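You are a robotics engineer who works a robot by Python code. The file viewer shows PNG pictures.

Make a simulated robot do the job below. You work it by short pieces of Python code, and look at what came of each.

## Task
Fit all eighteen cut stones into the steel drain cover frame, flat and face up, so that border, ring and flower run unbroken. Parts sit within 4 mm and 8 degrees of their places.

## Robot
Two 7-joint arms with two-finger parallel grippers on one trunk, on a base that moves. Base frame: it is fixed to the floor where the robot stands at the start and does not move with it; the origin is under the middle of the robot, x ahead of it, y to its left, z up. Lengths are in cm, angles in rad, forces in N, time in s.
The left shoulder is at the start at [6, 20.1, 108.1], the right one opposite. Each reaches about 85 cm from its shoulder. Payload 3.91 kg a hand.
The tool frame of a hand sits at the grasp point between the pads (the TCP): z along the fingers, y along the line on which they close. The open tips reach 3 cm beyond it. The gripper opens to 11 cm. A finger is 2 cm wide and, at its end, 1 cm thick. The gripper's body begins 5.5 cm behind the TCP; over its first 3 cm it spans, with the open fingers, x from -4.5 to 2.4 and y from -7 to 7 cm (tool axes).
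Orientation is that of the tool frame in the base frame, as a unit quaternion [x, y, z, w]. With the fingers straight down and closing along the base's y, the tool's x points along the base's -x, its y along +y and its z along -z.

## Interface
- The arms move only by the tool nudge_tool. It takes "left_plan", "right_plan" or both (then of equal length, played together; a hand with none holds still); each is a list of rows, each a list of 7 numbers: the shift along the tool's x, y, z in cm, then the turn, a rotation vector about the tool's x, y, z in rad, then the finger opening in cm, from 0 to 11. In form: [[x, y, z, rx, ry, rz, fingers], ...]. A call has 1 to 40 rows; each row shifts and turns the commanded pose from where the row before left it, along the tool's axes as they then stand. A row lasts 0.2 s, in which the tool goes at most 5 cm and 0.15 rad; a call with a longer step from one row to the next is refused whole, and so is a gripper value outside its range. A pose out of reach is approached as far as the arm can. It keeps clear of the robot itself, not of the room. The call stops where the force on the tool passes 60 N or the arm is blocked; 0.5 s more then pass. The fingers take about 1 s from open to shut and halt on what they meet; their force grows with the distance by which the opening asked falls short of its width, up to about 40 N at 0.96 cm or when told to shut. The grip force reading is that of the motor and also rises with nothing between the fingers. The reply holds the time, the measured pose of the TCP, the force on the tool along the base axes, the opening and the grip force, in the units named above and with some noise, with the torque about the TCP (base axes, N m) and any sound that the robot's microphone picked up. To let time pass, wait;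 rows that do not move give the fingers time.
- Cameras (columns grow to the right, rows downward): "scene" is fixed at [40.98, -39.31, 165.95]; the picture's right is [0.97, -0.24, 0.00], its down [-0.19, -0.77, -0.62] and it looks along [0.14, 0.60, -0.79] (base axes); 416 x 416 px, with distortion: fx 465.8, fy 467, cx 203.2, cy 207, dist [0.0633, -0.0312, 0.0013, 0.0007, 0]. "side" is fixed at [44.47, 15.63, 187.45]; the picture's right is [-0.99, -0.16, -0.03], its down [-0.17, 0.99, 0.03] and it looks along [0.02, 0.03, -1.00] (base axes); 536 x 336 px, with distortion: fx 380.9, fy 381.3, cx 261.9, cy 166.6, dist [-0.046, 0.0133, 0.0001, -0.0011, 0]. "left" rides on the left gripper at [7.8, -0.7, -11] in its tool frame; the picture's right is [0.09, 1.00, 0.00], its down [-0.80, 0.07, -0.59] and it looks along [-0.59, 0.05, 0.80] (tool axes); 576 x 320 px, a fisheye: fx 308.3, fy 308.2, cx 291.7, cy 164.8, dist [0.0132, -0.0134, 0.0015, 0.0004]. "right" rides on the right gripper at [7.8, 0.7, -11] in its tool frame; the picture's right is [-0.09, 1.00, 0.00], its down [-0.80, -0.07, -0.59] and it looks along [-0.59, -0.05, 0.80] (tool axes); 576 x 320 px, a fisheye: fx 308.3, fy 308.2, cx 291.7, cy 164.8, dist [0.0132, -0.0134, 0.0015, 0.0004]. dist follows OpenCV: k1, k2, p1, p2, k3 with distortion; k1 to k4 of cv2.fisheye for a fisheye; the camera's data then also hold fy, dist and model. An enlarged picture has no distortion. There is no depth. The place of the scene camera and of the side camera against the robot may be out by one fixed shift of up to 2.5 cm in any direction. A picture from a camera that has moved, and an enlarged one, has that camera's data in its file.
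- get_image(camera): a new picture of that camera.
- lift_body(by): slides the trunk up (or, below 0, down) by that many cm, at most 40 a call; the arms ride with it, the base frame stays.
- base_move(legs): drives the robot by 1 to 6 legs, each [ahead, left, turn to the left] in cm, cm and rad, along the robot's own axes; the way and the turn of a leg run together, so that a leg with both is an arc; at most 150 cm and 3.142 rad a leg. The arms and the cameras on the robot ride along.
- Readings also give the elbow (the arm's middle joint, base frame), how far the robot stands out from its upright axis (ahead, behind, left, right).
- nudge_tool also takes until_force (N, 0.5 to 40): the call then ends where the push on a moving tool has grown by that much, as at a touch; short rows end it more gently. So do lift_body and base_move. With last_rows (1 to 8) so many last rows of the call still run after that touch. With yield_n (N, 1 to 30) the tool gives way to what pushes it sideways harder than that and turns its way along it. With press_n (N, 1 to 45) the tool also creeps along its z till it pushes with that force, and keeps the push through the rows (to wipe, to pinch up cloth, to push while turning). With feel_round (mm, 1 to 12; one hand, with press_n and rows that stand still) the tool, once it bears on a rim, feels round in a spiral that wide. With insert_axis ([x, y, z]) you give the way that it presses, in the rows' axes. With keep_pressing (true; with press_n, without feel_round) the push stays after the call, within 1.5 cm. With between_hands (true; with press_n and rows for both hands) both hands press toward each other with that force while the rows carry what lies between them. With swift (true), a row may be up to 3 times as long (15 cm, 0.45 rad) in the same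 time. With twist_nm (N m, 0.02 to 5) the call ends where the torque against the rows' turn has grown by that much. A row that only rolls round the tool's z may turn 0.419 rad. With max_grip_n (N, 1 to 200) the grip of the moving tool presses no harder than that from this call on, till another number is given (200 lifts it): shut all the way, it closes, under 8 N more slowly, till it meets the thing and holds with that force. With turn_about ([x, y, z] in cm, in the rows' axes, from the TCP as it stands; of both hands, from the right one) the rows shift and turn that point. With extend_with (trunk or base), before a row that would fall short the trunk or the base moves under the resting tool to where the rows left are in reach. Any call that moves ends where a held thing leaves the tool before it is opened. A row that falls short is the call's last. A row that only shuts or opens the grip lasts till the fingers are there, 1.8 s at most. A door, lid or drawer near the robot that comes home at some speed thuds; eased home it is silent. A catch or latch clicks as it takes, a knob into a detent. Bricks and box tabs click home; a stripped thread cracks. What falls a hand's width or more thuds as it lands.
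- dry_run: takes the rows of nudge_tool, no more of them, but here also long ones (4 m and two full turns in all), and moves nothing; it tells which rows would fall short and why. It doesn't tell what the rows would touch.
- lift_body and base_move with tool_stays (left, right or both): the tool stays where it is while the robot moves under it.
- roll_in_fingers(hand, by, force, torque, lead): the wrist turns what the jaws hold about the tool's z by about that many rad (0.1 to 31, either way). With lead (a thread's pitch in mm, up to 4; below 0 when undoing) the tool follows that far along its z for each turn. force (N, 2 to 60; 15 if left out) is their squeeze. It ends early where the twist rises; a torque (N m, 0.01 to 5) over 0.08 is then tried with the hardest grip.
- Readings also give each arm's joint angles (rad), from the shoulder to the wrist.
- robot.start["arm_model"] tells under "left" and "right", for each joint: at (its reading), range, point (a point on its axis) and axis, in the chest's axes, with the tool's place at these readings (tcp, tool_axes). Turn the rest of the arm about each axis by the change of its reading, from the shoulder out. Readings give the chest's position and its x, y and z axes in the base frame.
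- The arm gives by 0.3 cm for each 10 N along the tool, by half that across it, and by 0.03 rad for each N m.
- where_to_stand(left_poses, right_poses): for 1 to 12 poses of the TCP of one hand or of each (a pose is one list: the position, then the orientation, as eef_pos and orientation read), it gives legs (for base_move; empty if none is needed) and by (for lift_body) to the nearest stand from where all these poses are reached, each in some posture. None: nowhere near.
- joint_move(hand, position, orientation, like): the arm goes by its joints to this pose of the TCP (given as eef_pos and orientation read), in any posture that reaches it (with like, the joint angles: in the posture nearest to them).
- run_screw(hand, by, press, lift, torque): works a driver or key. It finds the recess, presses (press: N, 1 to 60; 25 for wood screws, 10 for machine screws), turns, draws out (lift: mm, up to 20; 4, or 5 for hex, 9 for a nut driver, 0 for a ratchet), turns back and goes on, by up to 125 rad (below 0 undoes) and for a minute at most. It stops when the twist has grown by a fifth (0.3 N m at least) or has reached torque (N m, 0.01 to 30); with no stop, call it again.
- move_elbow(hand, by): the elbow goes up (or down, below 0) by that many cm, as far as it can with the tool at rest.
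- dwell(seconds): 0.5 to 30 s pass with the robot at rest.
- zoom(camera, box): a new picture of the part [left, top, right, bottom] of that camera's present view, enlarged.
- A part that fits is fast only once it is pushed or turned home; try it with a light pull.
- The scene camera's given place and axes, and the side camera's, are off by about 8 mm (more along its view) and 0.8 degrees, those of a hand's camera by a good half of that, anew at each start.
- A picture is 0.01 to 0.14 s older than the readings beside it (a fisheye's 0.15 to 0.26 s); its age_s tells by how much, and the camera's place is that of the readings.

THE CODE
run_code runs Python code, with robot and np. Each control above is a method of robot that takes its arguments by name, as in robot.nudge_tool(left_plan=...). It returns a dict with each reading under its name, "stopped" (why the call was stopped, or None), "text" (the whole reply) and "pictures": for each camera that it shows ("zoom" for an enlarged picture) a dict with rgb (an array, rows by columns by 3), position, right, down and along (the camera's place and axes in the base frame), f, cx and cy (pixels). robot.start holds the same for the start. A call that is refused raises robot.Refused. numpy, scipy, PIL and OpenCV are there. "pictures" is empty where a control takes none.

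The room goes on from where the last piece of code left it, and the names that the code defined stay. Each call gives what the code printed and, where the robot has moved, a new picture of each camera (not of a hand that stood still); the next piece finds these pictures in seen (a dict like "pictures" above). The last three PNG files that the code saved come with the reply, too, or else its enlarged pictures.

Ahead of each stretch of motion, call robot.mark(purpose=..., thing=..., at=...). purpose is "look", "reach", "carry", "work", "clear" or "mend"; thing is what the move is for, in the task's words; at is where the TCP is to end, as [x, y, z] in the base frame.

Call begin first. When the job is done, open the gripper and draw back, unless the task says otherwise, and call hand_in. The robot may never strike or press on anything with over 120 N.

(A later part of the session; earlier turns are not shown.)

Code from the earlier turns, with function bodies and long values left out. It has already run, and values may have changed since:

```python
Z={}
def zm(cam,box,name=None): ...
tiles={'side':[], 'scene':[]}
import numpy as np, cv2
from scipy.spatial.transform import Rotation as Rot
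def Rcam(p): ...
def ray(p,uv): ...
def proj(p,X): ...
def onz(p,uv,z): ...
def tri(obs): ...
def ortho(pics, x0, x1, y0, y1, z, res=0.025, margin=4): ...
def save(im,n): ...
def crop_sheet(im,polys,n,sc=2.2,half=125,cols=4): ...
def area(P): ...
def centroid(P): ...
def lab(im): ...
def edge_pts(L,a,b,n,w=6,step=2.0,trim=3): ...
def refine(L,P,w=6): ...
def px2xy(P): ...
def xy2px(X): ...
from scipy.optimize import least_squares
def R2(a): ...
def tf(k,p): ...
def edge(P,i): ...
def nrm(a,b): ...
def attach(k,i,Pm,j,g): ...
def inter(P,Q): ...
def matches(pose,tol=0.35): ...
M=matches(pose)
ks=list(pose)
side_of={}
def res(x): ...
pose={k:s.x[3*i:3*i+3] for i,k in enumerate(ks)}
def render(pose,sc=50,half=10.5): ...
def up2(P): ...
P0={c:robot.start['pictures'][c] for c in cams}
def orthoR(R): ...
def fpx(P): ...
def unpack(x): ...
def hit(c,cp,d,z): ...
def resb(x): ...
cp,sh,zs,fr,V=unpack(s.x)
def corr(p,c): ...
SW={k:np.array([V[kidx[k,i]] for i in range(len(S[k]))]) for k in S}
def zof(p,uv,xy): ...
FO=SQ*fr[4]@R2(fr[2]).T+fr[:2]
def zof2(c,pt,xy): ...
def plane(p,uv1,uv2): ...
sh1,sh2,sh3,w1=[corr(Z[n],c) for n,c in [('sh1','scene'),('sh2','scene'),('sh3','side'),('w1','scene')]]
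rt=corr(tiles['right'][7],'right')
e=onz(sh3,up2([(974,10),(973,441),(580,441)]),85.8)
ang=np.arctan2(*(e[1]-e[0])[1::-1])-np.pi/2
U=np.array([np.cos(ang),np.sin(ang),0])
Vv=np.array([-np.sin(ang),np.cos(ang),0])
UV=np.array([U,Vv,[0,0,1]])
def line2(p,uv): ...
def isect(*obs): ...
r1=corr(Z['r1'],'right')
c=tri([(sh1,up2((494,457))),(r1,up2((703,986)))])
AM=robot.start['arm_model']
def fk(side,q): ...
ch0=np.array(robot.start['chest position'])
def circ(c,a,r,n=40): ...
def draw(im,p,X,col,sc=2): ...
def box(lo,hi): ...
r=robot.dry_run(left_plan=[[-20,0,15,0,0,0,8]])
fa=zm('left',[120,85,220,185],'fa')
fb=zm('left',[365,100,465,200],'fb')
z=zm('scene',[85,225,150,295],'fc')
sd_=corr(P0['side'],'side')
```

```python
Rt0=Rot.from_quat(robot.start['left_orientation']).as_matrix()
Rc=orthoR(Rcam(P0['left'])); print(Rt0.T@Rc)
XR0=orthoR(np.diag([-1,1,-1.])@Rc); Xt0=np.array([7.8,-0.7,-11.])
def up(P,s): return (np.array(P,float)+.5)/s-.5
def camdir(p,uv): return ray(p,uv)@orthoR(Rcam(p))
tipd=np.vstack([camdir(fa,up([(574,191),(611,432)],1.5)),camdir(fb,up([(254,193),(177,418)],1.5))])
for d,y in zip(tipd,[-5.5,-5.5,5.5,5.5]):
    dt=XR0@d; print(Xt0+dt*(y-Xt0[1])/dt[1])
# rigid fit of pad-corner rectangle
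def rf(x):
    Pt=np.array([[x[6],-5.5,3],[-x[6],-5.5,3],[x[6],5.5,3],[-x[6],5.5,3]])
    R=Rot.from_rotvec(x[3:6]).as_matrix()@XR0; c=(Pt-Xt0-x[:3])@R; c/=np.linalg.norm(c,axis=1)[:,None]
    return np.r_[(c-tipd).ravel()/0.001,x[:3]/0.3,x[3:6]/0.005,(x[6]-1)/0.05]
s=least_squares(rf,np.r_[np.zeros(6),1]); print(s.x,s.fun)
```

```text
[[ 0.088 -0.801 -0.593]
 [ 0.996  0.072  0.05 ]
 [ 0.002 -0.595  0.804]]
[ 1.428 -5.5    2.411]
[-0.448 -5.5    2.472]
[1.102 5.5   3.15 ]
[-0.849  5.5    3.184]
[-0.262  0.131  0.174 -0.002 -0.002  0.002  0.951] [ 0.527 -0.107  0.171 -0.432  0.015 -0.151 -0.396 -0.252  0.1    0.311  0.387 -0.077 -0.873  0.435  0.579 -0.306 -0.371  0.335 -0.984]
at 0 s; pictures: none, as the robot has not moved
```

```python
XR=Rot.from_rotvec(s.x[3:6]).as_matrix()@XR0; Xt=Xt0+s.x[:3]
CW={k:centroid(P) for k,P in SW.items()}
SH={k:SW[k]-CW[k] for k in SW}      # stone frame = mat orientation
def clip_strip(P,x0,x1):
    out=[]
    for i in range(len(P)):
        a,b=P[i],P[(i+1)%len(P)]
        if x0<=a[0]<=x1: out.append((a,i,'v'))
        for x in (x0,x1):
            if (a[0]-x)*(b[0]-x)<0: out.append((a+(b-a)*(x-a[0])/(b[0]-a[0]),i,'e'))
    return out
def grips(k):
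    G=[]; P0_=SH[k]
    for i in range(len(P0_)):
        a,b=edge(P0_,i)
        if np.linalg.norm(a-b)<1.2: continue
        n=nrm(a,b); phi=np.arctan2(n[1],n[0]); Rg=R2(phi-np.pi/2); P=P0_@Rg   # edge i faces +y
        a,b=edge(P,i); best=None
        for s_ in np.arange(-1.5,1.51,0.05):
            lo,hi=max(min(a[0],b[0]),s_-1),min(max(a[0],b[0]),s_+1)
            if hi-lo<0.8: continue
            c=min(clip_strip(P,s_-1,s_+1),key=lambda t:t[0][1])
            if c[2]=='v': al=0; mar=min(c[0][0]-lo,hi-c[0][0])
            else:
                e=np.subtract(*edge(P,c[1])); al=np.degrees(np.arctan(abs(e[1]/e[0]))); mar=None
            if c[2]=='e':
                if al>10: continue
                e0,e1=edge(P,c[1]); ov=min(hi,max(e0[0],e1[0]))-max(lo,min(e0[0],e1[0]))
                q=min(ov/2,1)-al*0.06-0.25*abs(s_); cx=s_
            else:
                es=[np.subtract(*edge(P,j)) for j in (c[1],c[1]-1)]; al=-min(np.degrees(np.arctan(abs(e[1]/e[0]))) for e in es)
                q=mar-0.25*abs(c[0][0]); cx=c[0][0]
            if best is None or q>best['q']: best=dict(k=k,e=i,phi=phi,s=s_,q=q,al=al,w=a[1]-c[0][1],c=Rg@[s_,(a[1]+c[0][1])/2],typ=c[2],cx=cx)
        if best and best['q']>0.1: G.append(best)
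    return sorted(G,key=lambda g:-g['q'])
GR={k:grips(k) for k in SH}
for k in GR:
    print(k,' | '.join('e%d %s q%.2f al%.0f w%.1f s%.2f phi%.0f'%(g['e'],g['typ'],g['q'],g['al'],g['w'],g['s'],np.degrees(g['phi']-ang)%180) for g in GR[k]))
d1=corr(Z['d1'],'side')
print('drawer',UV@tri([(d1,up2((906,212))),(sh2,up2((157,722)))])[0])
```

```text
A e3 v q0.94 al-24 w4.8 s0.20 phi88 | e5 v q0.94 al-17 w4.8 s-0.15 phi136 | e0 v q0.49 al-24 w5.0 s-1.00 phi63 | e1 v q0.27 al-10 w4.7 s-1.40 phi20
B e1 v q0.88 al-28 w4.5 s-0.35 phi178 | e4 v q0.86 al-20 w4.6 s0.55 phi26 | e3 v q0.84 al-15 w5.0 s-0.65 phi81 | e5 v q0.12 al-3 w5.2 s-1.30 phi144
C e3 e q0.90 al2 w4.6 s0.00 phi172 | e1 e q0.90 al2 w4.6 s0.00 phi170 | e4 v q0.67 al-15 w4.5 s1.30 phi104
D e1 v q0.89 al-30 w5.6 s-0.10 phi19 | e2 e q0.67 al6 w3.4 s0.00 phi127 | e5 e q0.67 al6 w3.4 s0.00 phi121 | e0 v q0.56 al-15 w5.0 s0.05 phi68 | e3 v q0.11 al-15 w5.1 s-1.20 phi53
E e2 e q0.77 al4 w3.7 s0.00 phi10 | e0 e q0.77 al4 w3.7 s0.00 phi6 | e3 v q0.24 al-12 w3.8 s-1.50 phi91
F e3 e q0.63 al6 w3.8 s0.00 phi98 | e1 e q0.63 al6 w3.8 s0.00 phi104 | e2 v q0.38 al-16 w4.6 s-1.50 phi5 | e0 v q0.18 al-16 w4.6 s1.05 phi21
G e3 v q0.78 al-28 w4.8 s-0.85 phi173 | e2 e q0.54 al7 w5.6 s0.05 phi84 | e4 e q0.45 al7 w5.6 s-0.40 phi76 | e0 v q0.30 al-28 w5.1 s1.05 phi21
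H e2 v q0.73 al-27 w5.0 s1.05 phi14 | e3 v q0.68 al-10 w4.5 s-1.25 phi85 | e0 v q0.43 al-27 w5.2 s-1.50 phi166
I e2 v q0.89 al-21 w4.6 s0.35 phi92 | e4 v q0.87 al-14 w5.0 s0.50 phi164 | e6 v q0.85 al-25 w4.8 s-0.55 phi57
J e4 v q0.97 al-34 w5.0 s0.10 phi58 | e2 v q0.91 al-31 w5.1 s-0.35 phi24 | e1 v q0.89 al-26 w4.7 s-0.35 phi105 | e0 v q0.88 al-31 w5.4 s-0.25 phi173 | e3 v q0.44 al-26 w4.9 s0.55 phi131
K e1 v q0.67 al-7 w5.0 s-1.30 phi77 | e4 e q0.61 al7 w5.0 s0.00 phi84 | e2 v q0.56 al-9 w5.3 s1.30 phi175 | e0 e q0.49 al9 w5.3 s0.00 phi167
L e4 e q0.56 al7 w4.9 s0.00 phi89 | e1 e q0.56 al7 w4.9 s0.00 phi96 | e3 e q0.48 al9 w4.5 s0.00 phi171 | e0 e q0.48 al9 w4.5 s0.00 phi179 | e2 v q0.45 al-40 w6.0 s-0.60 phi49
M e2 v q0.93 al-8 w6.2 s0.20 phi175 | e1 e q0.92 al1 w5.8 s0.00 phi85 | e3 e q0.92 al1 w5.8 s0.00 phi84 | e4 v q0.86 al-36 w6.8 s0.55 phi31 | e0 e q0.46 al8 w6.3 s0.35 phi167
N e1 e q0.98 al0 w6.0 s0.00 phi94 | e4 e q0.98 al0 w6.0 s0.00 phi94 | e0 v q0.78 al-7 w5.7 s0.75 phi4 | e3 e q0.57 al7 w5.7 s0.00 phi177
O e3 e q0.62 al6 w4.4 s0.00 phi178 | e0 e q0.62 al6 w4.4 s0.00 phi4 | e1 v q0.58 al-47 w5.7 s-0.60 phi131 | e2 e q0.43 al9 w4.8 s0.00 phi70 | e4 e q0.43 al9 w4.8 s0.00 phi80
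P e0 v q0.97 al-12 w6.1 s0.05 phi162 | e1 v q0.89 al-20 w5.0 s0.40 phi90 | e4 v q0.49 al-35 w5.7 s0.30 phi125
Q e2 v q0.73 al-14 w3.9 s1.05 phi15 | e1 e q0.63 al6 w3.3 s0.00 phi85 | e3 e q0.63 al6 w3.3 s0.00 phi91
R e0 v q0.87 al-25 w4.7 s-0.50 phi17 | e3 v q0.81 al-38 w5.3 s-0.40 phi158 | e2 v q0.61 al-25 w4.8 s0.60 phi42 | e4 e q0.58 al7 w4.3 s0.00 phi100 | e1 e q0.58 al7 w4.3 s0.00 phi107
drawer [ 46.666 -25.942  91.111]
at 0 s; pictures: none, as the robot has not moved
```

```python
ZM=zs; TH=1.10; ZFL=86.43; ZRIM=fr[3]; FC=fr[:2].copy(); FA=fr[2]; HI=fr[5]; HO=fr[4]
# refit the layout with the calibrated shapes
def res2(x):
    ps_={k:x[3*i:3*i+3] for i,k in enumerate(ks)}; g,h=x[-2:]; r=[]
    T={k:tf(k,ps_[k]) for k in ks}
    for k,i,l,j in M:
        a,b=edge(T[k],i); c,d=edge(T[l],j); n=nrm(a,b); w=min(1,np.linalg.norm(a-b)/2)
        r+=[w*(n@(d-a)-g),w*(n@(c-b)-g)]
    for (k,i),n in side_of.items():
        for v in edge(T[k],i): r.append(n@v-h)
    return np.array(r)
s2=least_squares(res2,np.r_[np.concatenate([pose[k] for k in ks]),.17,9.68]); print(s2.x[-2:],np.std(s2.fun))
pose={k:s2.x[3*i:3*i+3] for i,k in enumerate(ks)}
def wrap(a): return (a+np.pi)%(2*np.pi)-np.pi
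def target(k,m):
    a=FA+m*np.pi/2; return np.r_[R2(a)@pose[k][:2]+FC,wrap(a+pose[k][2])]
def Rz(a): return Rot.from_rotvec([0,0,a]).as_matrix()
def toolR(yaw,tilt=0):
    # yaw 0: default (camera on -x side); tilt>0 leans the wrist toward the camera side
    return Rz(yaw)@Rot.from_rotvec([0,-tilt,0]).as_matrix()@np.diag([-1,1,-1.])
def bx(lo,hi): return np.array([[x,y,z] for x in (lo[0],hi[0]) for y in (lo[1],hi[1]) for z in (lo[2],hi[2])],float)
def handpts(w):
    t=np.linspace(0,2*np.pi,16,endpoint=False)
    return np.vstack([bx([-2.4,-5.2,-12],[2.4,5.2,-5.5]),bx([-4.5,-2,-12],[-2.4,2,-7]),bx([6,-2.6,-14],[10,1.4,-9.5]),
        bx([-1.3,-w/2-1.6,-6.5],[1.3,w/2+1.6,-4.5]),np.c_[4.1*np.cos(t),4.1*np.sin(t),-13.5+0*t]])
def envd(X,lamp=True):
    Q=np.atleast_2d(X)@UV.T; u,v,z=Q.T
    wall=40.6-v
    du=66.7-u; dz=117.5-z
    if lamp: dz=dz-np.clip((u-66.7)*0.27+0.4,0,2.0)*(u>68)
    shelf=np.where((du>0)&(dz>0),np.hypot(du,dz),np.maximum(du,dz))
    dv=v+25.0; dzz=z-91.3; drawer=np.where((dv>0)&(dzz>0),np.hypot(dv,dzz),np.maximum(dv,dzz)); drawer=np.where(u<44,50,drawer)
    return wall,shelf,drawer
def arm_clear(pts,axs,R,lamp=True):
    # pts in base frame
    wc,el=pts[5],pts[3]; f=(el-wc)/np.linalg.norm(el-wc); a6=axs[5]; upv=np.cross(f,a6); upv*=np.sign(upv[2])
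    X=[];r=[]
    for s_ in (-1.2,0,1.2): X.append(wc+a6*s_); r.append(3.4)
    for s_ in (-4.3,4.3): X.append(wc+a6*s_); r.append(0.8)
    for s_ in (-3,3): 
        X.append(wc+a6*s_+upv*2); r.append(1.2)
    for s_ in np.arange(4,32,2.): X.append(wc+f*s_); r.append(4.0 if s_<20 else 5)
    for s_ in np.arange(5,20,2.): X.append(wc+f*s_+upv*4); r.append(1.0)
    X.append(el); r.append(6.5)
    w,s_,d=envd(np.array(X),lamp); return (w-r).min(),(s_-r).min()
LIM=np.array(AM['left']['range'])
def ik(side,q,p,R,chest,it=60):
    q=np.array(q,float)
    for _ in range(it):
        t,Rq,pts,axs=fk(side,q); e=np.r_[p-chest-t,20*Rot.from_matrix(R@Rq.T).as_rotvec()]
        if np.linalg.norm(e)<0.01: break
        e*=min(1,3/np.linalg.norm(e))
        J=np.vstack([np.cross(axs,t-pts).T,20*axs.T]); q=q+J.T@np.linalg.solve(J@J.T+0.5*np.eye(6),e)
    return q,np.linalg.norm(e),pts+chest,axs
def swivel(pts):
    s_,e,w=pts[1],pts[3],pts[5]; a=(w-s_)/np.linalg.norm(w-s_); o=e-s_-a*(a@(e-s_)); upv=np.array([0,0,1])-a*a[2]; upv/=np.linalg.norm(upv)
    return np.degrees(np.arctan2(o@np.cross(upv,a),o@upv))
print('swivel now',swivel(fk('left',AM['left']['at'])[2]))
tests={'A':(CW['A'],ang+.8,.2),'B':(CW['B'],ang,.17),'C':(CW['C'],ang,.17),'D':(CW['D'],ang,.17),'E':(CW['E'],ang+1.7,.1),'N':(CW['N'],ang+1.6,.1),'R':(CW['R'],0,0),
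 'fFR':(FC+[7,-7],0,0),'fFL':(FC+[7,7],0,0),'fNR':(FC+[-7,-7],0,0),'fNL':(FC+[-7,7],0,0)}
for bu,bv,h in [(12,-12,88),(14,-10,90),(14,-10,85),(12,-8,92),(10,-8,92)]:
    chest=UV.T@[bu,bv,h]; print(bu,bv,h,chest)
    for n,(c,yaw,tl) in tests.items():
        R=toolR(yaw,tl); p=np.r_[c,88.6]-3*R[:,2]
        q,e,pts,axs=ik('left',AM['left']['at'],p,R,chest,200)
        print('  ',n,'err %.2f'%e,np.round(q,2),'sw %.0f'%swivel(pts),np.round(arm_clear(pts,axs,R),1))
```

```text
[0.164 9.67 ] 0.009098754904522853
swivel now 24.26088168648
12 -12 88 [13.86  -9.793 88.   ]
   A err 0.01 [ 0.36  0.66 -0.26  0.71 -0.21  1.42  0.41] sw 8 [4.5 0.7]
   B err 0.00 [ 0.31  0.63 -0.14  0.8  -0.19  1.41 -0.27] sw 15 [8.8 0.3]
   C err 0.00 [ 0.21  0.54 -0.11  1.01 -0.26  1.33 -0.13] sw 18 [14.6  0.4]
   D err 0.00 [ 0.08  0.54 -0.04  1.1  -0.34  1.3   0.09] sw 21 [19.2  0.3]
   E err 0.00 [ 0.34  0.52 -0.34  0.93 -0.21  1.48  1.25] sw 7 [3.  1.7]
   N err 0.00 [ 0.43  0.04 -0.27  1.55 -0.36  1.28  1.14] sw 17 [ 3.2 12.5]
   R err 0.00 [ 0.04  0.02  0.08  1.83 -0.36  1.32  0.13] sw 26 [16.  11.3]
   fFR err 0.00 [-0.39  0.79  0.22  1.05 -0.45  1.52  0.63] sw 29 [31.4  2.1]
   fFL err 0.00 [-0.18  0.59  0.13  1.22 -0.41  1.46  0.37] sw 26 [24.   1.3]
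   fNR err 0.00 [-0.39  0.46  0.37  1.61 -0.42  1.37  0.89] sw 28 [24.8 12.3]
   fNL err 0.00 [-0.15  0.21  0.25  1.77 -0.38  1.33  0.52] sw 27 [18.3 10.5]
14 -10 90 [15.492 -7.484 90.   ]
   A err 0.00 [ 0.31  0.56 -0.26  0.96 -0.25  1.28  0.47] sw 10 [4.5 0.4]
   B err 0.00 [ 0.28  0.54 -0.14  1.02 -0.21  1.28 -0.22] sw 16 [ 8.8 -0.6]
   C err 0.00 [ 0.19  0.47 -0.1   1.19 -0.29  1.22 -0.07] sw 18 [14.6 -0.1]
   D err 0.00 [ 0.05  0.49 -0.03  1.26 -0.37  1.21  0.16] sw 21 [17.1 -0.1]
   E err 0.00 [ 0.3   0.43 -0.33  1.14 -0.25  1.37  1.31] sw 10 [2.9 1.7]
   N err 0.00 [ 0.44 -0.02 -0.24  1.7  -0.39  1.21  1.19] sw 18 [ 3.1 12.6]
   R err 0.00 [ 0.02  0.    0.11  1.94 -0.37  1.25  0.21] sw 25 [13.9 11.3]
   fFR err 0.01 [-0.42  0.79  0.23  1.13 -0.45  1.45  0.7 ] sw 28 [30.   2.1]
   fFL err 0.01 [-0.2   0.58  0.15  1.33 -0.42  1.38  0.45] sw 26 [22.3  1.2]
   fNR err 0.00 [-0.43  0.5   0.38  1.66 -0.44  1.31  0.97] sw 28 [24.  12.2]
   fNL err 0.00 [-0.18  0.22  0.28  1.85 -0.39  1.26  0.61] sw 26 [16.7 10.3]
14 -10 85 [15.492 -7.484 85.   ]
   A err 0.00 [ 0.3   0.56 -0.24  0.81 -0.26  1.44  0.45] sw 11 [4.5 0.7]
   B err 0.00 [ 0.26  0.54 -0.13  0.88 -0.22  1.43 -0.23] sw 17 [8.8 0.3]
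   C err 0.00 [ 0.16  0.46 -0.08  1.06 -0.29  1.37 -0.07] sw 20 [14.6  0.7]
   D err 0.00 [ 0.03  0.47 -0.01  1.13 -0.37  1.36  0.15] sw 23 [17.3  0.6]
   E err 0.00 [ 0.29  0.42 -0.3   1.   -0.27  1.52  1.3 ] sw 11 [3.  1.7]
   N err 0.00 [ 0.43 -0.05 -0.2   1.58 -0.39  1.37  1.18] sw 21 [ 3.2 12.6]
   R err 0.00 [ 0.   -0.04  0.14  1.82 -0.34  1.42  0.21] sw 27 [13.7 11.3]
   fFR err 0.00 [-0.44  0.78  0.25  1.   -0.45  1.6   0.68] sw 30 [30.3  2.1]
   fFL err 0.00 [-0.23  0.56  0.18  1.21 -0.42  1.53  0.43] sw 28 [22.3  1.3]
   fNR err 0.00 [-0.44  0.47  0.42  1.54 -0.42  1.46  0.95] sw 29 [23.4 12.3]
   fNL err 0.00 [-0.19  0.18  0.31  1.73 -0.36  1.42  0.59] sw 27 [16.2 10.4]
12 -8 92 [13.182 -5.851 92.   ]
   A err 0.00 [ 0.29  0.62 -0.25  0.94 -0.26  1.26  0.52] sw 10 [4.4 0.2]
   B err 0.01 [ 0.27  0.61 -0.12  0.99 -0.23  1.25 -0.17] sw 16 [ 8.7 -0.7]
   C err 0.00 [ 0.17  0.55 -0.09  1.16 -0.3   1.19 -0.02] sw 18 [13.8 -0.2]
   D err 0.00 [ 0.04  0.57 -0.03  1.21 -0.38  1.19  0.2 ] sw 21 [16.2 -0.2]
   E err 0.00 [ 0.27  0.49 -0.33  1.13 -0.25  1.33  1.36] sw 9 [2.9 1.6]
   N err 0.01 [ 0.39  0.03 -0.23  1.73 -0.4   1.16  1.27] sw 18 [ 3.  12.7]
   R err 0.00 [-0.    0.1   0.11  1.92 -0.39  1.19  0.28] sw 25 [12.6 11.2]
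   fFR err 0.00 [-0.43  0.89  0.21  1.02 -0.46  1.45  0.68] sw 28 [30.4  2.1]
   fFL err 0.00 [-0.22  0.67  0.14  1.25 -0.42  1.36  0.45] sw 26 [22.1  1.2]
   fNR err 0.00 [-0.45  0.59  0.34  1.59 -0.46  1.27  0.96] sw 28 [24.4 12.2]
   fNL err 0.00 [-0.21  0.32  0.25  1.8  -0.42  1.22  0.64] sw 26 [16.4 10.2]
10 -8 92 [11.211 -6.19  92.   ]
   A err 0.00 [ 0.3   0.7  -0.25  0.81 -0.25  1.31  0.51] sw 9 [4.4 0.5]
   B err 0.00 [ 0.27  0.68 -0.12  0.87 -0.22  1.31 -0.18] sw 15 [8.7 0.3]
   C err 0.01 [ 0.17  0.61 -0.08  1.05 -0.29  1.23 -0.03] sw 18 [14.1 -0. ]
   D err 0.00 [ 0.04  0.64 -0.03  1.1  -0.37  1.22  0.17] sw 20 [16.8 -0.1]
   E err 0.00 [ 0.27  0.55 -0.33  1.03 -0.23  1.37  1.36] sw 8 [2.9 1.7]
   N err 0.01 [ 0.36  0.09 -0.24  1.67 -0.39  1.17  1.28] sw 17 [ 3.  12.7]
   R err 0.00 [-0.01  0.15  0.1   1.86 -0.39  1.2   0.26] sw 24 [12.9 11.2]
   fFR err 0.00 [-0.42  0.94  0.2   0.92 -0.45  1.49  0.64] sw 28 [31.3  2.1]
   fFL err 0.00 [-0.22  0.72  0.13  1.16 -0.42  1.4   0.42] sw 26 [22.9  1.2]
   fNR err 0.00 [-0.44  0.62  0.32  1.54 -0.46  1.29  0.92] sw 28 [24.8 12.2]
   fNL err 0.00 [-0.21  0.37  0.23  1.74 -0.42  1.23  0.61] sw 26 [17.  10.3]
at 0 s; pictures: none, as the robot has not moved
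```

```python
for bu,bv,h in [(15,-8,80),(15,-8,76),(14,-6,78)]:
    chest=UV.T@[bu,bv,h]; print(bu,bv,h,chest)
    for n,(c,yaw,tl) in tests.items():
        R=toolR(yaw,tl); p=np.r_[c,88.4]-3*R[:,2]
        q,e,pts,axs=ik('left',AM['left']['at'],p,R,chest,300)
        print('  ',n,'err %.2f'%e,np.round(q,2),'sw %.0f'%swivel(pts),np.round(arm_clear(pts,axs,R),1),np.round(arm_clear(pts,axs,R,False),1),'elbow',np.round(UV@pts[3]))
```

```text
15 -8 80 [16.139 -5.343 80.   ]
   A err 0.00 [ 0.25  0.52 -0.21  0.74 -0.31  1.56  0.48] sw 14 [4.4 0.9] [4.4 2. ] elbow [ 42.  22. 106.]
   B err 0.00 [ 0.21  0.5  -0.1   0.81 -0.26  1.56 -0.18] sw 19 [8.7 0.5] [8.7 1.8] elbow [ 42.  21. 107.]
   C err 0.00 [ 0.11  0.43 -0.05  0.99 -0.32  1.5  -0.02] sw 23 [13.9  1. ] [13.9  1.7] elbow [ 40.  20. 108.]
   D err 0.00 [-0.02  0.45  0.03  1.04 -0.4   1.5   0.19] sw 25 [15.9  0.9] [15.9  1.6] elbow [ 40.  18. 109.]
   E err 0.00 [ 0.25  0.37 -0.25  0.95 -0.32  1.65  1.34] sw 15 [2.9 2. ] [2.9 2.2] elbow [ 38.  22. 109.]
   N err 0.00 [ 0.41 -0.12 -0.11  1.52 -0.41  1.53  1.23] sw 25 [ 3.1 12.7] [ 3.1 12.7] elbow [ 22.  21. 112.]
   R err 0.00 [-0.04 -0.05  0.22  1.71 -0.33  1.58  0.28] sw 29 [11.6 11.3] [11.6 11.3] elbow [ 24.  23. 112.]
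   fFR err 0.00 [-0.51  0.82  0.28  0.81 -0.47  1.76  0.7 ] sw 32 [30.4  2.3] [30.4  2.3] elbow [ 45.   4. 106.]
   fFL err 0.00 [-0.29  0.57  0.22  1.07 -0.43  1.68  0.47] sw 30 [21.4  1.5] [21.4  2.2] elbow [ 42.  13. 109.]
   fNR err 0.00 [-0.5   0.49  0.47  1.38 -0.41  1.61  1.  ] sw 31 [22.8 12.4] [22.8 12.4] elbow [ 39.  11. 111.]
   fNL err 0.00 [-0.24  0.19  0.38  1.6  -0.35  1.58  0.66] sw 29 [14.6 10.4] [14.6 10.4] elbow [ 32.  19. 112.]
15 -8 76 [16.139 -5.343 76.   ]
   A err 0.01 [ 0.25  0.57 -0.2   0.53 -0.32  1.72  0.45] sw 15 [4.5 0.9] [4.5 2.6] elbow [ 44.  22. 101.]
   B err 0.00 [ 0.19  0.54 -0.09  0.61 -0.27  1.71 -0.2 ] sw 20 [8.8 0.5] [8.8 2.5] elbow [ 43.  21. 102.]
   C err 0.01 [ 0.09  0.45 -0.03  0.83 -0.34  1.64 -0.04] sw 24 [14.3  1. ] [14.3  2.5] elbow [ 41.  20. 104.]
   D err 0.00 [-0.05  0.48  0.05  0.89 -0.41  1.63  0.17] sw 27 [16.5  0.9] [16.5  2.5] elbow [ 41.  18. 105.]
   E err 0.00 [ 0.25  0.4  -0.23  0.78 -0.33  1.79  1.31] sw 16 [2.9 2.2] [2.9 2.2] elbow [ 39.  22. 104.]
   N err 0.01 [ 0.4  -0.11 -0.08  1.39 -0.41  1.65  1.21] sw 27 [ 3.1 12.7] [ 3.1 12.7] elbow [ 22.  21. 108.]
   R err 0.00 [-0.06 -0.04  0.25  1.58 -0.33  1.7   0.28] sw 31 [11.6 11.3] [11.6 11.3] elbow [ 25.  22. 108.]
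   fFR err 0.00 [-0.56  0.86  0.29  0.61 -0.5   1.91  0.66] sw 33 [32.1  2.3] [32.1  2.3] elbow [ 45.   2. 101.]
   fFL err 0.00 [-0.32  0.59  0.23  0.92 -0.44  1.81  0.45] sw 32 [22.3  1.6] [22.3  2.2] elbow [ 42.  12. 105.]
   fNR err 0.00 [-0.53  0.5   0.49  1.25 -0.42  1.74  0.99] sw 33 [23.2 12.4] [23.2 12.4] elbow [ 38.  11. 107.]
   fNL err 0.00 [-0.26  0.2   0.4   1.47 -0.35  1.7   0.66] sw 31 [14.9 10.4] [14.9 10.4] elbow [ 32.  19. 108.]
14 -6 78 [14.814 -3.541 78.   ]
   A err 0.00 [ 0.22  0.56 -0.19  0.64 -0.33  1.65  0.51] sw 15 [4.4 0.9] [4.4 2.5] elbow [ 43.  23. 104.]
   B err 0.00 [ 0.17  0.55 -0.08  0.69 -0.28  1.64 -0.15] sw 21 [8.7 0.5] [8.7 2.2] elbow [ 42.  22. 104.]
   C err 0.00 [ 0.07  0.47 -0.02  0.88 -0.34  1.58  0.01] sw 24 [12.8  1. ] [12.8  2.2] elbow [ 40.  21. 106.]
   D err 0.00 [-0.07  0.51  0.05  0.91 -0.42  1.58  0.22] sw 26 [15.2  0.9] [15.2  2.1] elbow [ 41.  19. 106.]
   E err 0.00 [ 0.21  0.39 -0.22  0.87 -0.34  1.72  1.38] sw 16 [2.8 2.2] [2.8 2.2] elbow [ 38.  24. 106.]
   N err 0.00 [ 0.37 -0.11 -0.06  1.47 -0.42  1.6   1.29] sw 26 [ 3.  12.8] [ 3.  12.8] elbow [ 22.  23. 110.]
   R err 0.00 [-0.08  0.01  0.26  1.61 -0.33  1.64  0.33] sw 30 [10.  11.2] [10.  11.2] elbow [ 25.  24. 110.]
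   fFR err 0.00 [-0.57  0.94  0.27  0.55 -0.5   1.9   0.66] sw 32 [32.   2.3] [32.   2.3] elbow [ 45.   2. 102.]
   fFL err 0.00 [-0.34  0.64  0.22  0.91 -0.44  1.77  0.47] sw 31 [21.6  1.6] [21.6  2.2] elbow [ 43.  13. 106.]
   fNR err 0.00 [-0.55  0.56  0.46  1.23 -0.43  1.69  0.99] sw 33 [23.  12.4] [23.  12.4] elbow [ 39.  11. 108.]
   fNL err 0.00 [-0.29  0.26  0.39  1.48 -0.37  1.65  0.69] sw 30 [14.  10.4] [14.  10.4] elbow [ 33.  20. 110.]
at 0 s; pictures: none, as the robot has not moved
```

```python
z=zm('right',[0,0,260,260],'rr'); save(cv2.resize(z['rgb'],None,fx=2,fy=2,interpolation=cv2.INTER_CUBIC),'a.png')
pr=corr(P0['right'],'right')
save(cv2.resize((255*(P0['right']['rgb']/255.)**0.6).astype(np.uint8),None,fx=2.5,fy=2.5,interpolation=cv2.INTER_CUBIC),'b.png')
for uv in [(175,58),(150,5),(130,100),(50,200)]: print(uv,UV@onz(pr,[uv],0)[0])
print(UV@onz(pr,[(48,178)],86)[0])
```

```text
(175, 58) [ 50.229 -66.187   0.   ]
(150, 5) [ 23.671 -67.801   0.   ]
(130, 100) [ 61.391 -97.988   0.   ]
(50, 200) [ 105.449 -210.863    0.   ]
[ 48.25  -68.615  86.   ]
at 0 s; pictures: rr.png, a.png, b.png
```

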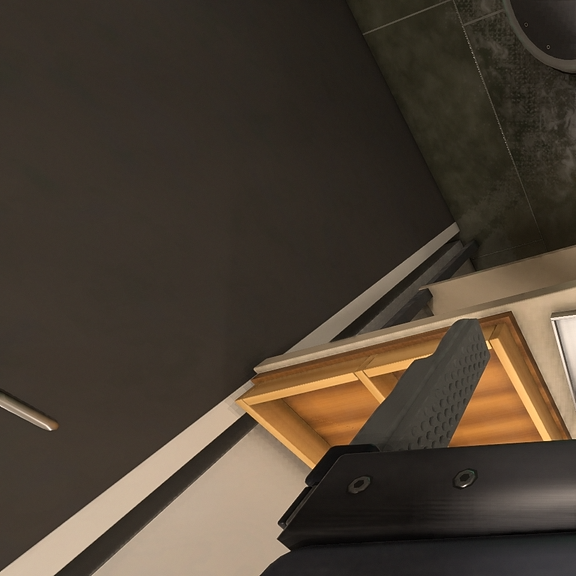

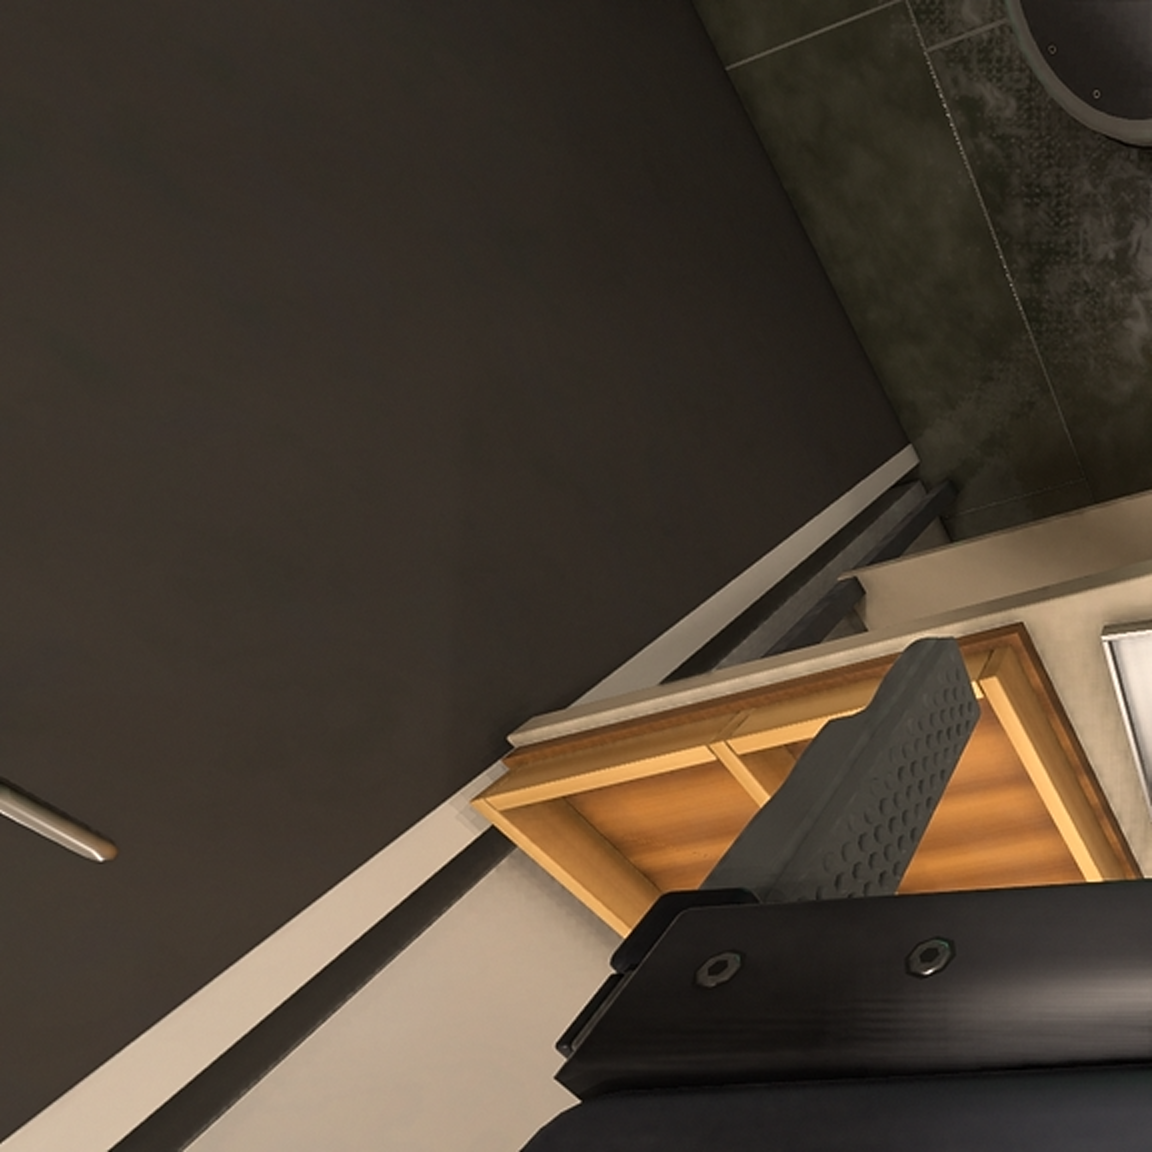

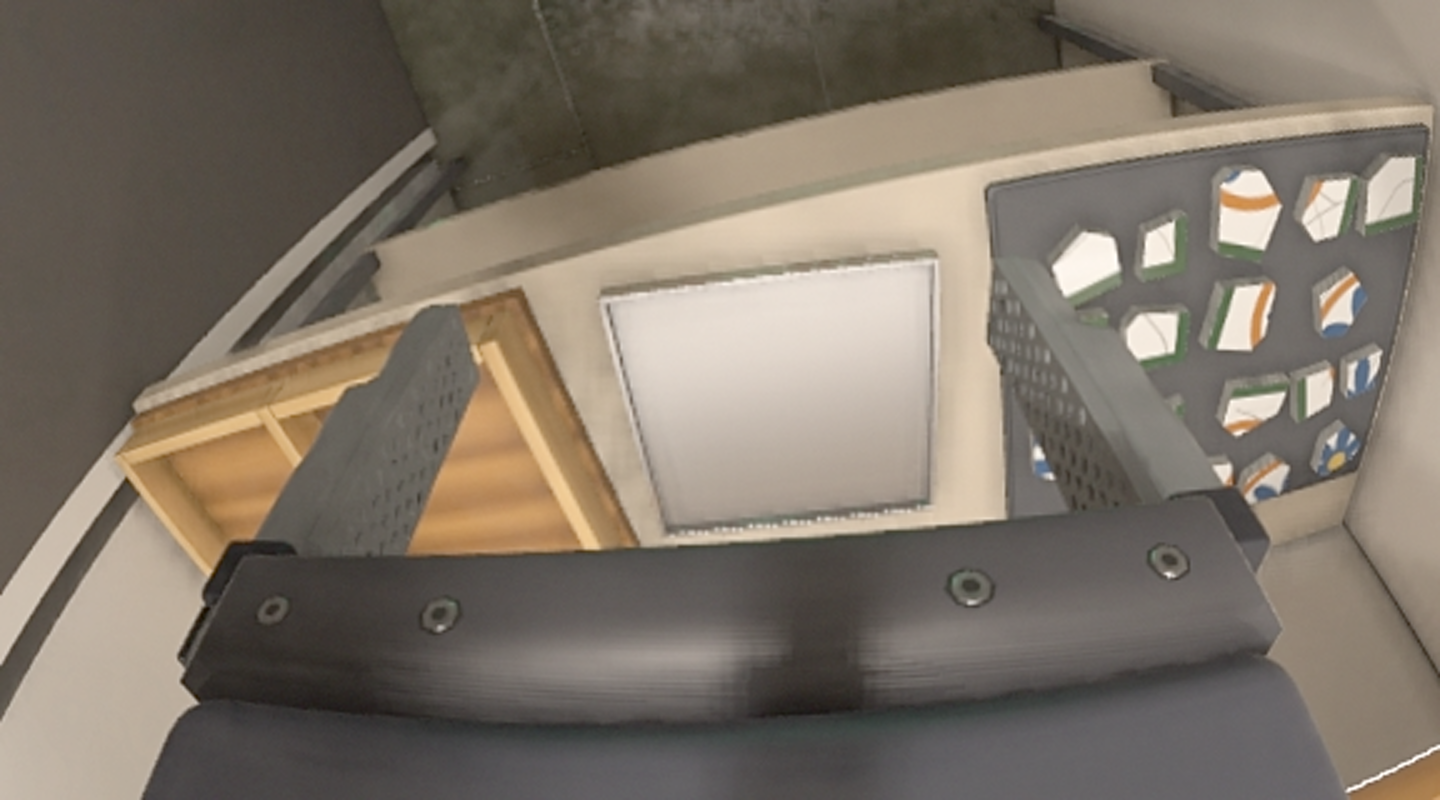

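```python
CH=UV.T@[15,-9,80.]
DEPTH=0.55
def tcp_for(g,P,yawrel,tilt,ztop):
    # P: stone pose (x,y,angle); returns TCP, R with the pad's lowest corner DEPTH+tilt part below the top
    R=toolR(yawrel+P[2],tilt); c=R2(P[2])@g['c']+P[:2]
    tip=np.r_[c,ztop-DEPTH+0.35*abs(np.sin(tilt))]
    return tip-3*R[:,2],R
def pdist(P,Q):
    def sep(P,Q):
        s=-np.sign(area(P)); return max(((Q-P[i])@(s*nrm(*edge(P,i)))).min() for i in range(len(P)))
    return max(sep(P,Q),sep(Q,P))
def fingers2d(p,R,w,ex=0.0):
    tip=p+3*R[:,2]; ey=R[:2,1]; ex_=np.array([ey[1],-ey[0]])
    return [np.array([tip[:2]+a*ex_+sg*b*ey for a,b in [(-1-ex,w/2),(1+ex,w/2),(1+ex,w/2+1),(-1-ex,w/2+1)]]) for sg in (1,-1)]
qc={}
def evalpose(p,R,w,dz,key):
    p=p+[0,0,dz]
    yaw=np.arctan2(-R[1,0],-R[0,0])
    if key not in qc:
        qc[key]=ik('left',AM['left']['at'],np.r_[p[:2],91.5],toolR(0),CH,300)[0]
    q0=qc[key].copy(); q0[6]+=yaw
    q,e,pts,axs=ik('left',q0,p,R,CH,40)
    aw,as_=arm_clear(pts,axs,R); hw,hs,hd=[x.min() for x in envd(handpts(w)@R.T+p)]
    return dict(q=q,e=e,wall=min(aw,hw),shelf=min(as_,hs),dr=hd,yaw=yaw)
CAND={}
for k in GR:
    CAND[k]=[]
    for g in GR[k]:
        if g['q']<0.4: continue
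        for fl in (0,1):
            yr=wrap(g['phi']-np.pi/2+fl*np.pi)
            for tl in np.radians([0,7,-7,13,-13]):
                p,R=tcp_for(g,np.r_[CW[k],0],yr,tl,ZM); a=evalpose(p,R,g['w']+1,0.9,k)
                if a['wall']<1.6 or a['shelf']<0.9 or abs(a['q'][6])>2.6 or a['e']>0.05 or a['q'][5]>1.93: continue
                blk=[l for l in SW if l!=k and min(pdist(F,SW[l]) for F in fingers2d(p,R,g['w']+0.8,0.1))<0.2]
                CAND[k].append(dict(g=g,yr=yr,tl=tl,a=a,blk=blk))
    print(k,len(CAND[k]),end='; ')
BEST={}
for m in range(4):
    tot=0; BEST[m]={}
    for k in GR:
        L=[]
        for c in CAND[k]:
            p,R=tcp_for(c['g'],target(k,m),c['yr'],c['tl'],ZFL+TH); b=evalpose(p,R,c['g']['w']+1,1.4,(k,m))
            if b['shelf']<0.9 or b['dr']<1.5 or abs(b['q'][6])>2.6 or b['e']>0.05 or b['q'][5]>1.93: continue
            a=c['a']; cost=2*(1-c['g']['q'])+4*abs(c['tl'])+0.15*(abs(a['yaw'])+abs(b['yaw']))+0.15*abs(b['yaw']-a['yaw'])+0.1*len(c['blk'])+0.5*max(0,2-a['shelf'])+0.5*max(0,2-b['shelf'])
            L.append(dict(c,b=b,cost=cost))
        L.sort(key=lambda c:c['cost']); BEST[m][k]=L; tot+=L[0]['cost'] if L else 10
    print('\nm',m,'total %.1f'%tot,[k for k in GR if not BEST[m][k]])
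```

```text
A 1; B 1; C 1; D 5; E 4; F 8; G 20; H 25; I 20; J 30; K 30; L 37; M 38; N 5; O 36; P 24; Q 20; R 46; 
m 0 total 41.9 ['A', 'B']

m 1 total 23.5 []

m 2 total 23.8 []

m 3 total 24.2 []
at 0 s; pictures: none, as the robot has not moved
```

```python
def show(c): 
    g,a,b=c['g'],c['a'],c['b']
    return 'e%d%s q%.2f w%.1f tilt%3.0f yaw %4.0f>%4.0f q7 %.1f>%.1f wall%.1f sh %.1f>%.1f dr%.1f blk %s'%(g['e'],g['typ'],g['q'],g['w'],np.degrees(c['tl']),np.degrees(a['yaw']),np.degrees(b['yaw']),a['q'][6],b['q'][6],a['wall'],a['shelf'],b['shelf'],b['dr'],''.join(c['blk']))
for m in (1,2,3):
    print('m',m)
    for k in GR: print(' ',k,np.round(target(k,m)[:2],1),show(BEST[m][k][0]))
```

```text
m 1
  A [61.2 -1.6] e5v q0.94 w4.8 tilt 13 yaw   56>-148 q7 0.5>-2.0 wall2.4 sh 1.5>3.0 dr10.4 blk 
  B [57.2  1.9] e3v q0.84 w5.0 tilt 13 yaw    1> -96 q7 -0.4>-1.1 wall7.7 sh 1.2>6.6 dr15.8 blk C
  C [58.7 -9.1] e4v q0.67 w4.5 tilt 13 yaw   24>  18 q7 0.2>1.3 wall14.4 sh 1.5>10.9 dr4.4 blk B
  D [57.8 -5.4] e0v q0.56 w5.0 tilt 13 yaw  -13> -41 q7 -0.3>0.1 wall15.5 sh 1.9>11.0 dr8.6 blk 
  E [57.1 -1.9] e0e q0.77 w3.7 tilt  7 yaw  106>  96 q7 1.3>2.5 wall1.9 sh 2.5>8.0 dr8.5 blk 
  F [63.1 -9.2] e3e q0.63 w3.8 tilt  0 yaw   17>  -3 q7 -0.1>0.7 wall5.2 sh 2.1>4.0 dr4.7 blk G
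  G [60.2  6.3] e3v q0.78 w4.8 tilt  0 yaw   93>   3 q7 1.4>0.6 wall12.7 sh 2.7>5.1 dr16.2 blk 
  H [67.9 -4.1] e3v q0.68 w4.5 tilt  0 yaw    5> -87 q7 0.1>-0.9 wall14.7 sh 2.7>2.2 dr9.3 blk 
  I [63.3 -5.2] e2v q0.89 w4.6 tilt  0 yaw   11>-148 q7 0.4>-1.9 wall16.2 sh 2.7>3.3 dr6.4 blk 
  J [62.3  2.5] e4v q0.97 w5.0 tilt  0 yaw  158> -16 q7 2.3>0.3 wall4.3 sh 5.7>3.4 dr12.9 blk 
  K [52.8 -2.8] e1v q0.67 w5.0 tilt  0 yaw   -3> -87 q7 -0.2>-0.6 wall13.1 sh 5.6>11.8 dr10.1 blk 
  L [67.7 -8.6] e1e q0.56 w4.9 tilt  0 yaw   16> -80 q7 0.3>-0.7 wall13.3 sh 6.1>2.2 dr5.9 blk 
  M [66.5  5.8] e2v q0.93 w6.2 tilt  0 yaw  -85>  93 q7 -1.2>2.1 wall14.1 sh 5.9>2.2 dr13.2 blk R
  N [53.3 -8.6] e0v q0.78 w5.7 tilt  0 yaw  104> -87 q7 1.2>-0.6 wall1.6 sh 12.9>11.9 dr7.6 blk 
  O [52.4  1.9] e3e q0.62 w4.4 tilt  0 yaw  -83>  11 q7 -1.9>0.9 wall2.1 sh 12.7>11.5 dr14.1 blk 
  P [66.7  0.1] e1v q0.89 w5.0 tilt  0 yaw   10>  22 q7 0.0>1.0 wall12.9 sh 13.8>2.3 dr10.1 blk 
  Q [51.5  6. ] e2v q0.73 w3.9 tilt  0 yaw  -65>  17 q7 -1.1>0.9 wall12.5 sh 12.0>12.8 dr17.6 blk 
  R [55.3  5.9] e0v q0.87 w4.7 tilt  0 yaw  -63>   3 q7 -0.9>0.7 wall12.4 sh 11.9>8.8 dr16.7 blk M
m 2
  A [60.1 -0.3] e5v q0.94 w4.8 tilt 13 yaw   56> -58 q7 0.5>-0.4 wall2.4 sh 1.5>7.6 dr13.6 blk 
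  B [56.6 -4.2] e3v q0.84 w5.0 tilt 13 yaw    1>  -6 q7 -0.4>0.8 wall7.7 sh 1.2>12.7 dr8.4 blk C
  C [67.6 -2.7] e4v q0.67 w4.5 tilt 13 yaw   24> 108 q7 0.2>2.4 wall14.4 sh 1.5>1.7 dr7.1 blk B
  D [63.9 -3.6] e0v q0.56 w5.0 tilt 13 yaw  -13>  49 q7 -0.3>1.6 wall15.5 sh 1.9>6.0 dr6.2 blk 
  E [60.4 -4.4] e2e q0.77 w3.7 tilt  7 yaw  110>-171 q7 1.4>-2.3 wall1.8 sh 2.5>3.7 dr7.5 blk 
  F [67.8  1.7] e3e q0.63 w3.8 tilt  0 yaw   17>  87 q7 -0.1>2.0 wall5.2 sh 2.1>1.5 dr10.7 blk G
  G [52.3 -1.2] e3v q0.78 w4.8 tilt  0 yaw  -87> -87 q7 -1.8>-0.7 wall7.6 sh 2.7>11.7 dr11.7 blk 
  H [62.7  6.4] e3v q0.68 w4.5 tilt  0 yaw    5>   3 q7 0.1>0.6 wall14.7 sh 2.7>3.7 dr16.1 blk 
  I [63.7  1.8] e2v q0.89 w4.6 tilt  0 yaw   11> -58 q7 0.4>-0.4 wall16.2 sh 2.7>2.7 dr13.5 blk 
  J [56.   0.9] e4v q0.97 w5.0 tilt  0 yaw  -22>-106 q7 -0.8>-1.1 wall3.6 sh 5.7>8.8 dr13.2 blk 
  K [61.4 -8.6] e1v q0.67 w5.0 tilt  0 yaw   -3>   3 q7 -0.2>0.8 wall13.1 sh 5.6>4.2 dr4.8 blk 
  L [67.1  6.2] e1e q0.56 w4.9 tilt  0 yaw   16>  10 q7 0.3>0.6 wall13.3 sh 6.1>1.5 dr15.7 blk 
  M [52.7  5. ] e2v q0.93 w6.2 tilt  0 yaw   95>   3 q7 1.9>0.7 wall14.1 sh 5.9>10.6 dr16.1 blk R
  N [67.1 -8.1] e0v q0.78 w5.7 tilt  0 yaw  104>   3 q7 1.2>0.7 wall1.6 sh 12.9>2.5 dr4.7 blk 
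  O [56.6 -9.1] e3e q0.62 w4.4 tilt  0 yaw   97> -79 q7 1.3>-0.5 wall7.2 sh 12.7>9.4 dr6.8 blk 
  P [58.4  5.2] e0v q0.97 w6.1 tilt  0 yaw  -99>   3 q7 -1.9>0.6 wall9.4 sh 13.6>5.9 dr15.5 blk 
  Q [ 52.6 -10. ] e2v q0.73 w3.9 tilt  0 yaw  115> -73 q7 2.0>-0.2 wall12.5 sh 12.0>13.0 dr5.7 blk 
  R [52.6 -6.1] e0v q0.87 w4.7 tilt  0 yaw  -63>  93 q7 -0.9>2.6 wall12.4 sh 11.9>12.2 dr8.6 blk M
m 3
  A [58.8 -1.3] e5v q0.94 w4.8 tilt 13 yaw   56>  32 q7 0.5>1.4 wall2.4 sh 1.5>10.7 dr8.5 blk 
  B [62.8 -4.8] e3v q0.84 w5.0 tilt 13 yaw    1>  84 q7 -0.4>2.2 wall7.7 sh 1.2>5.1 dr6.8 blk C
  C [61.3  6.2] e4v q0.67 w4.5 tilt 13 yaw   24>-162 q7 0.2>-2.4 wall14.4 sh 1.5>2.9 dr16.7 blk B
  D [62.2  2.5] e5e q0.67 w3.4 tilt-13 yaw -139>  13 q7 -2.4>0.8 wall17.6 sh 1.4>2.4 dr12.9 blk 
  E [62.9 -1. ] e2e q0.77 w3.7 tilt  7 yaw  110> -81 q7 1.4>-0.8 wall1.8 sh 2.5>3.7 dr12.6 blk 
  F [56.9  6.3] e1e q0.63 w3.8 tilt  0 yaw   24>-177 q7 -0.0>-2.5 wall5.0 sh 2.1>7.0 dr17.0 blk G
  G [59.8 -9.2] e3v q0.78 w4.8 tilt  0 yaw  -87>   3 q7 -1.8>0.9 wall7.6 sh 2.7>5.8 dr4.8 blk 
  H [52.1  1.2] e2v q0.73 w5.0 tilt  0 yaw  -66>  22 q7 -1.2>1.2 wall14.4 sh 1.9>12.9 dr13.3 blk 
  I [56.7  2.3] e2v q0.89 w4.6 tilt  0 yaw   11>  32 q7 0.4>1.2 wall16.2 sh 2.7>8.0 dr13.3 blk 
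  J [57.7 -5.4] e4v q0.97 w5.0 tilt  0 yaw  -22> -16 q7 -0.8>0.6 wall3.6 sh 5.7>7.9 dr6.6 blk 
  K [67.2 -0.1] e1v q0.67 w5.0 tilt  0 yaw   -3>  93 q7 -0.2>2.2 wall13.1 sh 5.6>1.7 dr10.6 blk 
  L [52.3  5.7] e1e q0.56 w4.9 tilt  0 yaw   16> 100 q7 0.3>2.4 wall13.3 sh 6.1>11.1 dr15.1 blk 
  M [53.5 -8.7] e3e q0.92 w5.8 tilt  0 yaw    4>   2 q7 0.3>1.0 wall14.0 sh 6.1>12.0 dr5.1 blk L
  N [66.7  5.7] e0v q0.78 w5.7 tilt  0 yaw  104>  93 q7 1.2>2.1 wall1.6 sh 12.9>1.7 dr12.7 blk 
  O [67.6 -4.8] e3e q0.62 w4.4 tilt  0 yaw   97>  11 q7 1.3>0.8 wall7.2 sh 12.7>2.2 dr6.3 blk 
  P [53.3 -3. ] e0v q0.97 w6.1 tilt  0 yaw   81> -87 q7 1.3>-0.7 wall12.8 sh 13.6>11.2 dr10.9 blk 
  Q [68.5 -8.9] e1e q0.63 w3.3 tilt  0 yaw    5> -93 q7 0.1>-1.0 wall12.5 sh 11.9>2.2 dr5.2 blk 
  R [64.7 -8.8] e0v q0.87 w4.7 tilt  0 yaw  117>   3 q7 2.3>0.8 wall12.4 sh 11.9>2.9 dr4.7 blk M
at 0 s; pictures: none, as the robot has not moved
```

```python
def rdpose(r,side): return np.array(r[side+'_eef_pos'],float),Rot.from_quat(r[side+'_orientation']).as_matrix()
def rows_from(poses,p0,R0,grips):
    rows=[]
    for (p,R),w in zip(poses,grips):
        rows.append([*map(float,R0.T@(p-p0)),*map(float,Rot.from_matrix(R0.T@R).as_rotvec()),float(w)]); p0,R0=p,R
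    return rows
def ease(n,a=0.3):
    t=np.arange(1,n+1)/n; v=1/(1-a)
    return np.where(t<a,v*t*t/(2*a),np.where(t>1-a,1-v*(1-t)**2/(2*a),v*(t-a/2)))
def straight(p0,R0,p1,R1,vmax=4.0,wmax=0.13,nmin=2):
    rv=Rot.from_matrix(R0.T@R1).as_rotvec(); n=max(nmin,int(np.ceil(max(np.linalg.norm(p1-p0)/vmax,np.linalg.norm(rv)/wmax)/0.7)))
    return [(p0+(p1-p0)*s,R0@Rot.from_rotvec(rv*s).as_matrix()) for s in ease(n)]
base_shift=CH-np.r_[ch0[:2],80]; print(base_shift)
pR0,RR0=rdpose(robot.start,'right')
for tcpuv,az,pit in [((37,-33,105),30,58),((39,-34,105),25,58),((38,-35,105),30,55)]:
    Rp=toolR(ang+np.radians(az),np.radians(pit)); pp=UV.T@np.array(tcpuv,float)
    q=AM['right']['at']
    for p_,R_ in straight(pR0,RR0,pp-base_shift+[0,0,13],Rp): q,e,pts,axs=ik('right',q,p_,R_,ch0)
    print('first',np.round(q,2),e,np.round((pts[[3,5]]+base_shift)@UV.T).tolist())
    for h in np.linspace(95,80,6): q,e,pts,axs=ik('right',q,pp,Rp,np.r_[CH[:2],h])
    print('final',np.round(q,2),e,np.round(pts[[1,3,5]]@UV.T).tolist(),'cam',UV@(pp+Rp@[7.8,.7,-11]))
    cam=dict(P0['right']); Rcw=Rp@np.diag([-1,1,-1.])@Rcam(P0['right']); cam.update(position=pp+Rp@[7.8,.7,-11],right=Rcw[:,0],down=Rcw[:,1],along=Rcw[:,2])
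    print(np.round(proj(cam,np.vstack([np.c_[FO,[87.3]*4],np.array([[66.8,-15,117.5],[66.8,20,117.5],[66.8,40,117.5]])@UV]))).tolist())
    rows=rows_from(straight(pR0,RR0,pp-base_shift+[0,0,13],Rp),pR0,RR0,[11]*40); print(len(rows),robot.dry_run(right_plan=rows)['text'])
```

```text
[16.138 -6.409  0.   ]
first [-0.88 -0.99 -0.33  2.38 -0.45  0.92 -0.13] 0.004389961464533463 [[-5.0, -53.0, 118.0], [22.0, -42.0, 129.0]]
final [-0.9  -0.74 -0.13  1.89 -0.33  1.19 -0.07] 0.00027690385016323533 [[17.0, -30.0, 80.0], [-1.0, -52.0, 97.0], [22.0, -42.0, 116.0]] cam [ 24.992 -39.125 104.214]
[[346.0, 49.0], [249.0, 35.0], [340.0, -25.0], [439.0, 19.0], [311.0, 223.0], [441.0, 191.0], [481.0, 179.0]]
14 every row is in reach
first [-0.84 -0.92 -0.35  2.38 -0.51  0.84 -0.08] 0.006050919016365449 [[-5.0, -52.0, 120.0], [23.0, -41.0, 129.0]]
final [-0.87 -0.7  -0.14  1.89 -0.39  1.15 -0.02] 0.0002912312514479736 [[17.0, -30.0, 80.0], [-1.0, -52.0, 99.0], [23.0, -41.0, 116.0]] cam [ 26.504 -39.055 104.214]
[[376.0, 45.0], [278.0, 29.0], [372.0, -35.0], [472.0, 13.0], [342.0, 224.0], [473.0, 191.0], [512.0, 179.0]]
13 every row is in reach
first [-0.84 -0.93 -0.4   2.32 -0.42  0.95 -0.25] 0.0058275832117815896 [[-5.0, -52.0, 120.0], [23.0, -43.0, 130.0]]
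final [-0.86 -0.7  -0.19  1.83 -0.3   1.24 -0.17] 0.00030691168900752404 [[17.0, -30.0, 80.0], [-1.0, -52.0, 99.0], [23.0, -43.0, 117.0]] cam [ 25.972 -41.136 104.92 ]
[[357.0, 62.0], [265.0, 45.0], [361.0, -14.0], [450.0, 31.0], [326.0, 234.0], [450.0, 202.0], [488.0, 190.0]]
13 every row is in reach
at 0 s; pictures: scene, side
```

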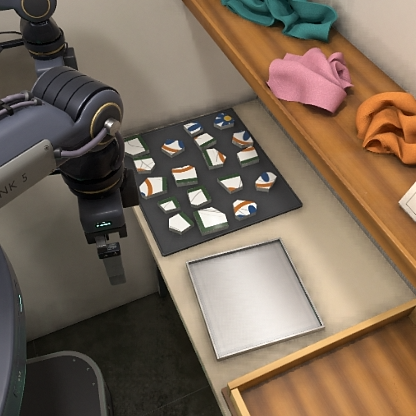

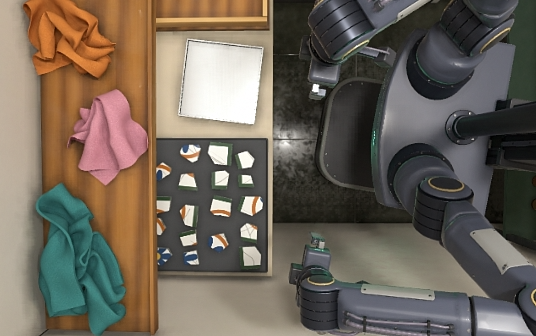

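```python
Rp=toolR(ang+np.radians(32),np.radians(56)); pp=UV.T@np.array([41,-35,106.])
tgt=pp-base_shift+[0,0,13]
rows=rows_from(straight(pR0,RR0,tgt,Rp),pR0,RR0,np.linspace(11,1,14).tolist()+[1]*20)
rows[-1][6]=1.0
print(len(rows),robot.dry_run(right_plan=rows)['text'])
robot.mark(purpose='clear',thing='idle right hand, out of the way of the frame',at=tgt.tolist())
r=robot.nudge_tool(right_plan=rows); print(r['text']); print(tgt)
LOG=[r]
```

```text
14 every row is in reach
time_s: 3.2
left_eef_pos: [31.98, 36.61, 109.02]
left_orientation: [0.0, 1.0, 0.0, -0.001]
left_wrist_force: [-0.7, 1.1, 0.8]
left_torque: [-0.01, -0.01, 0.01]
left_width: 10.99
left_finger_force: 0.0
left_joint angles: [0.19, -0.091, -0.105, 1.911, -0.365, 1.237, -0.188]
left_elbow: [2.9, 31.15, 139.9]
right_eef_pos: [30.04, -21.45, 118.9]
right_orientation: [-0.313, 0.827, 0.166, 0.437]
right_wrist_force: [0.1, 0.4, 0.7]
right_torque: [-0.01, 0.03, -0.02]
right_width: 1.01
right_finger_force: 0.1
right_joint angles: [-0.848, -0.813, -0.476, 2.25, -0.342, 0.871, -0.372]
right_elbow: [-10.13, -45.4, 123.51]
right joints allow a turn about the tool's z of: [4.712, -3.491]
trunk travel left (down, up): [-52.5, 6.5]
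robot x, y, heading: [-0.0, -0.36, 0.002]
stands out: [36.5, 28.7, 43.6, 53.4]
chest position: [0.04, -0.1, 107.94]
chest axes: [[1.0, 0.0, -0.0004], [0.0, 1.0, 0.0002], [0.0004, -0.0002, 1.0]]
[ 30.199 -21.139 119.   ]
at 3 s; pictures: scene, right, side
```

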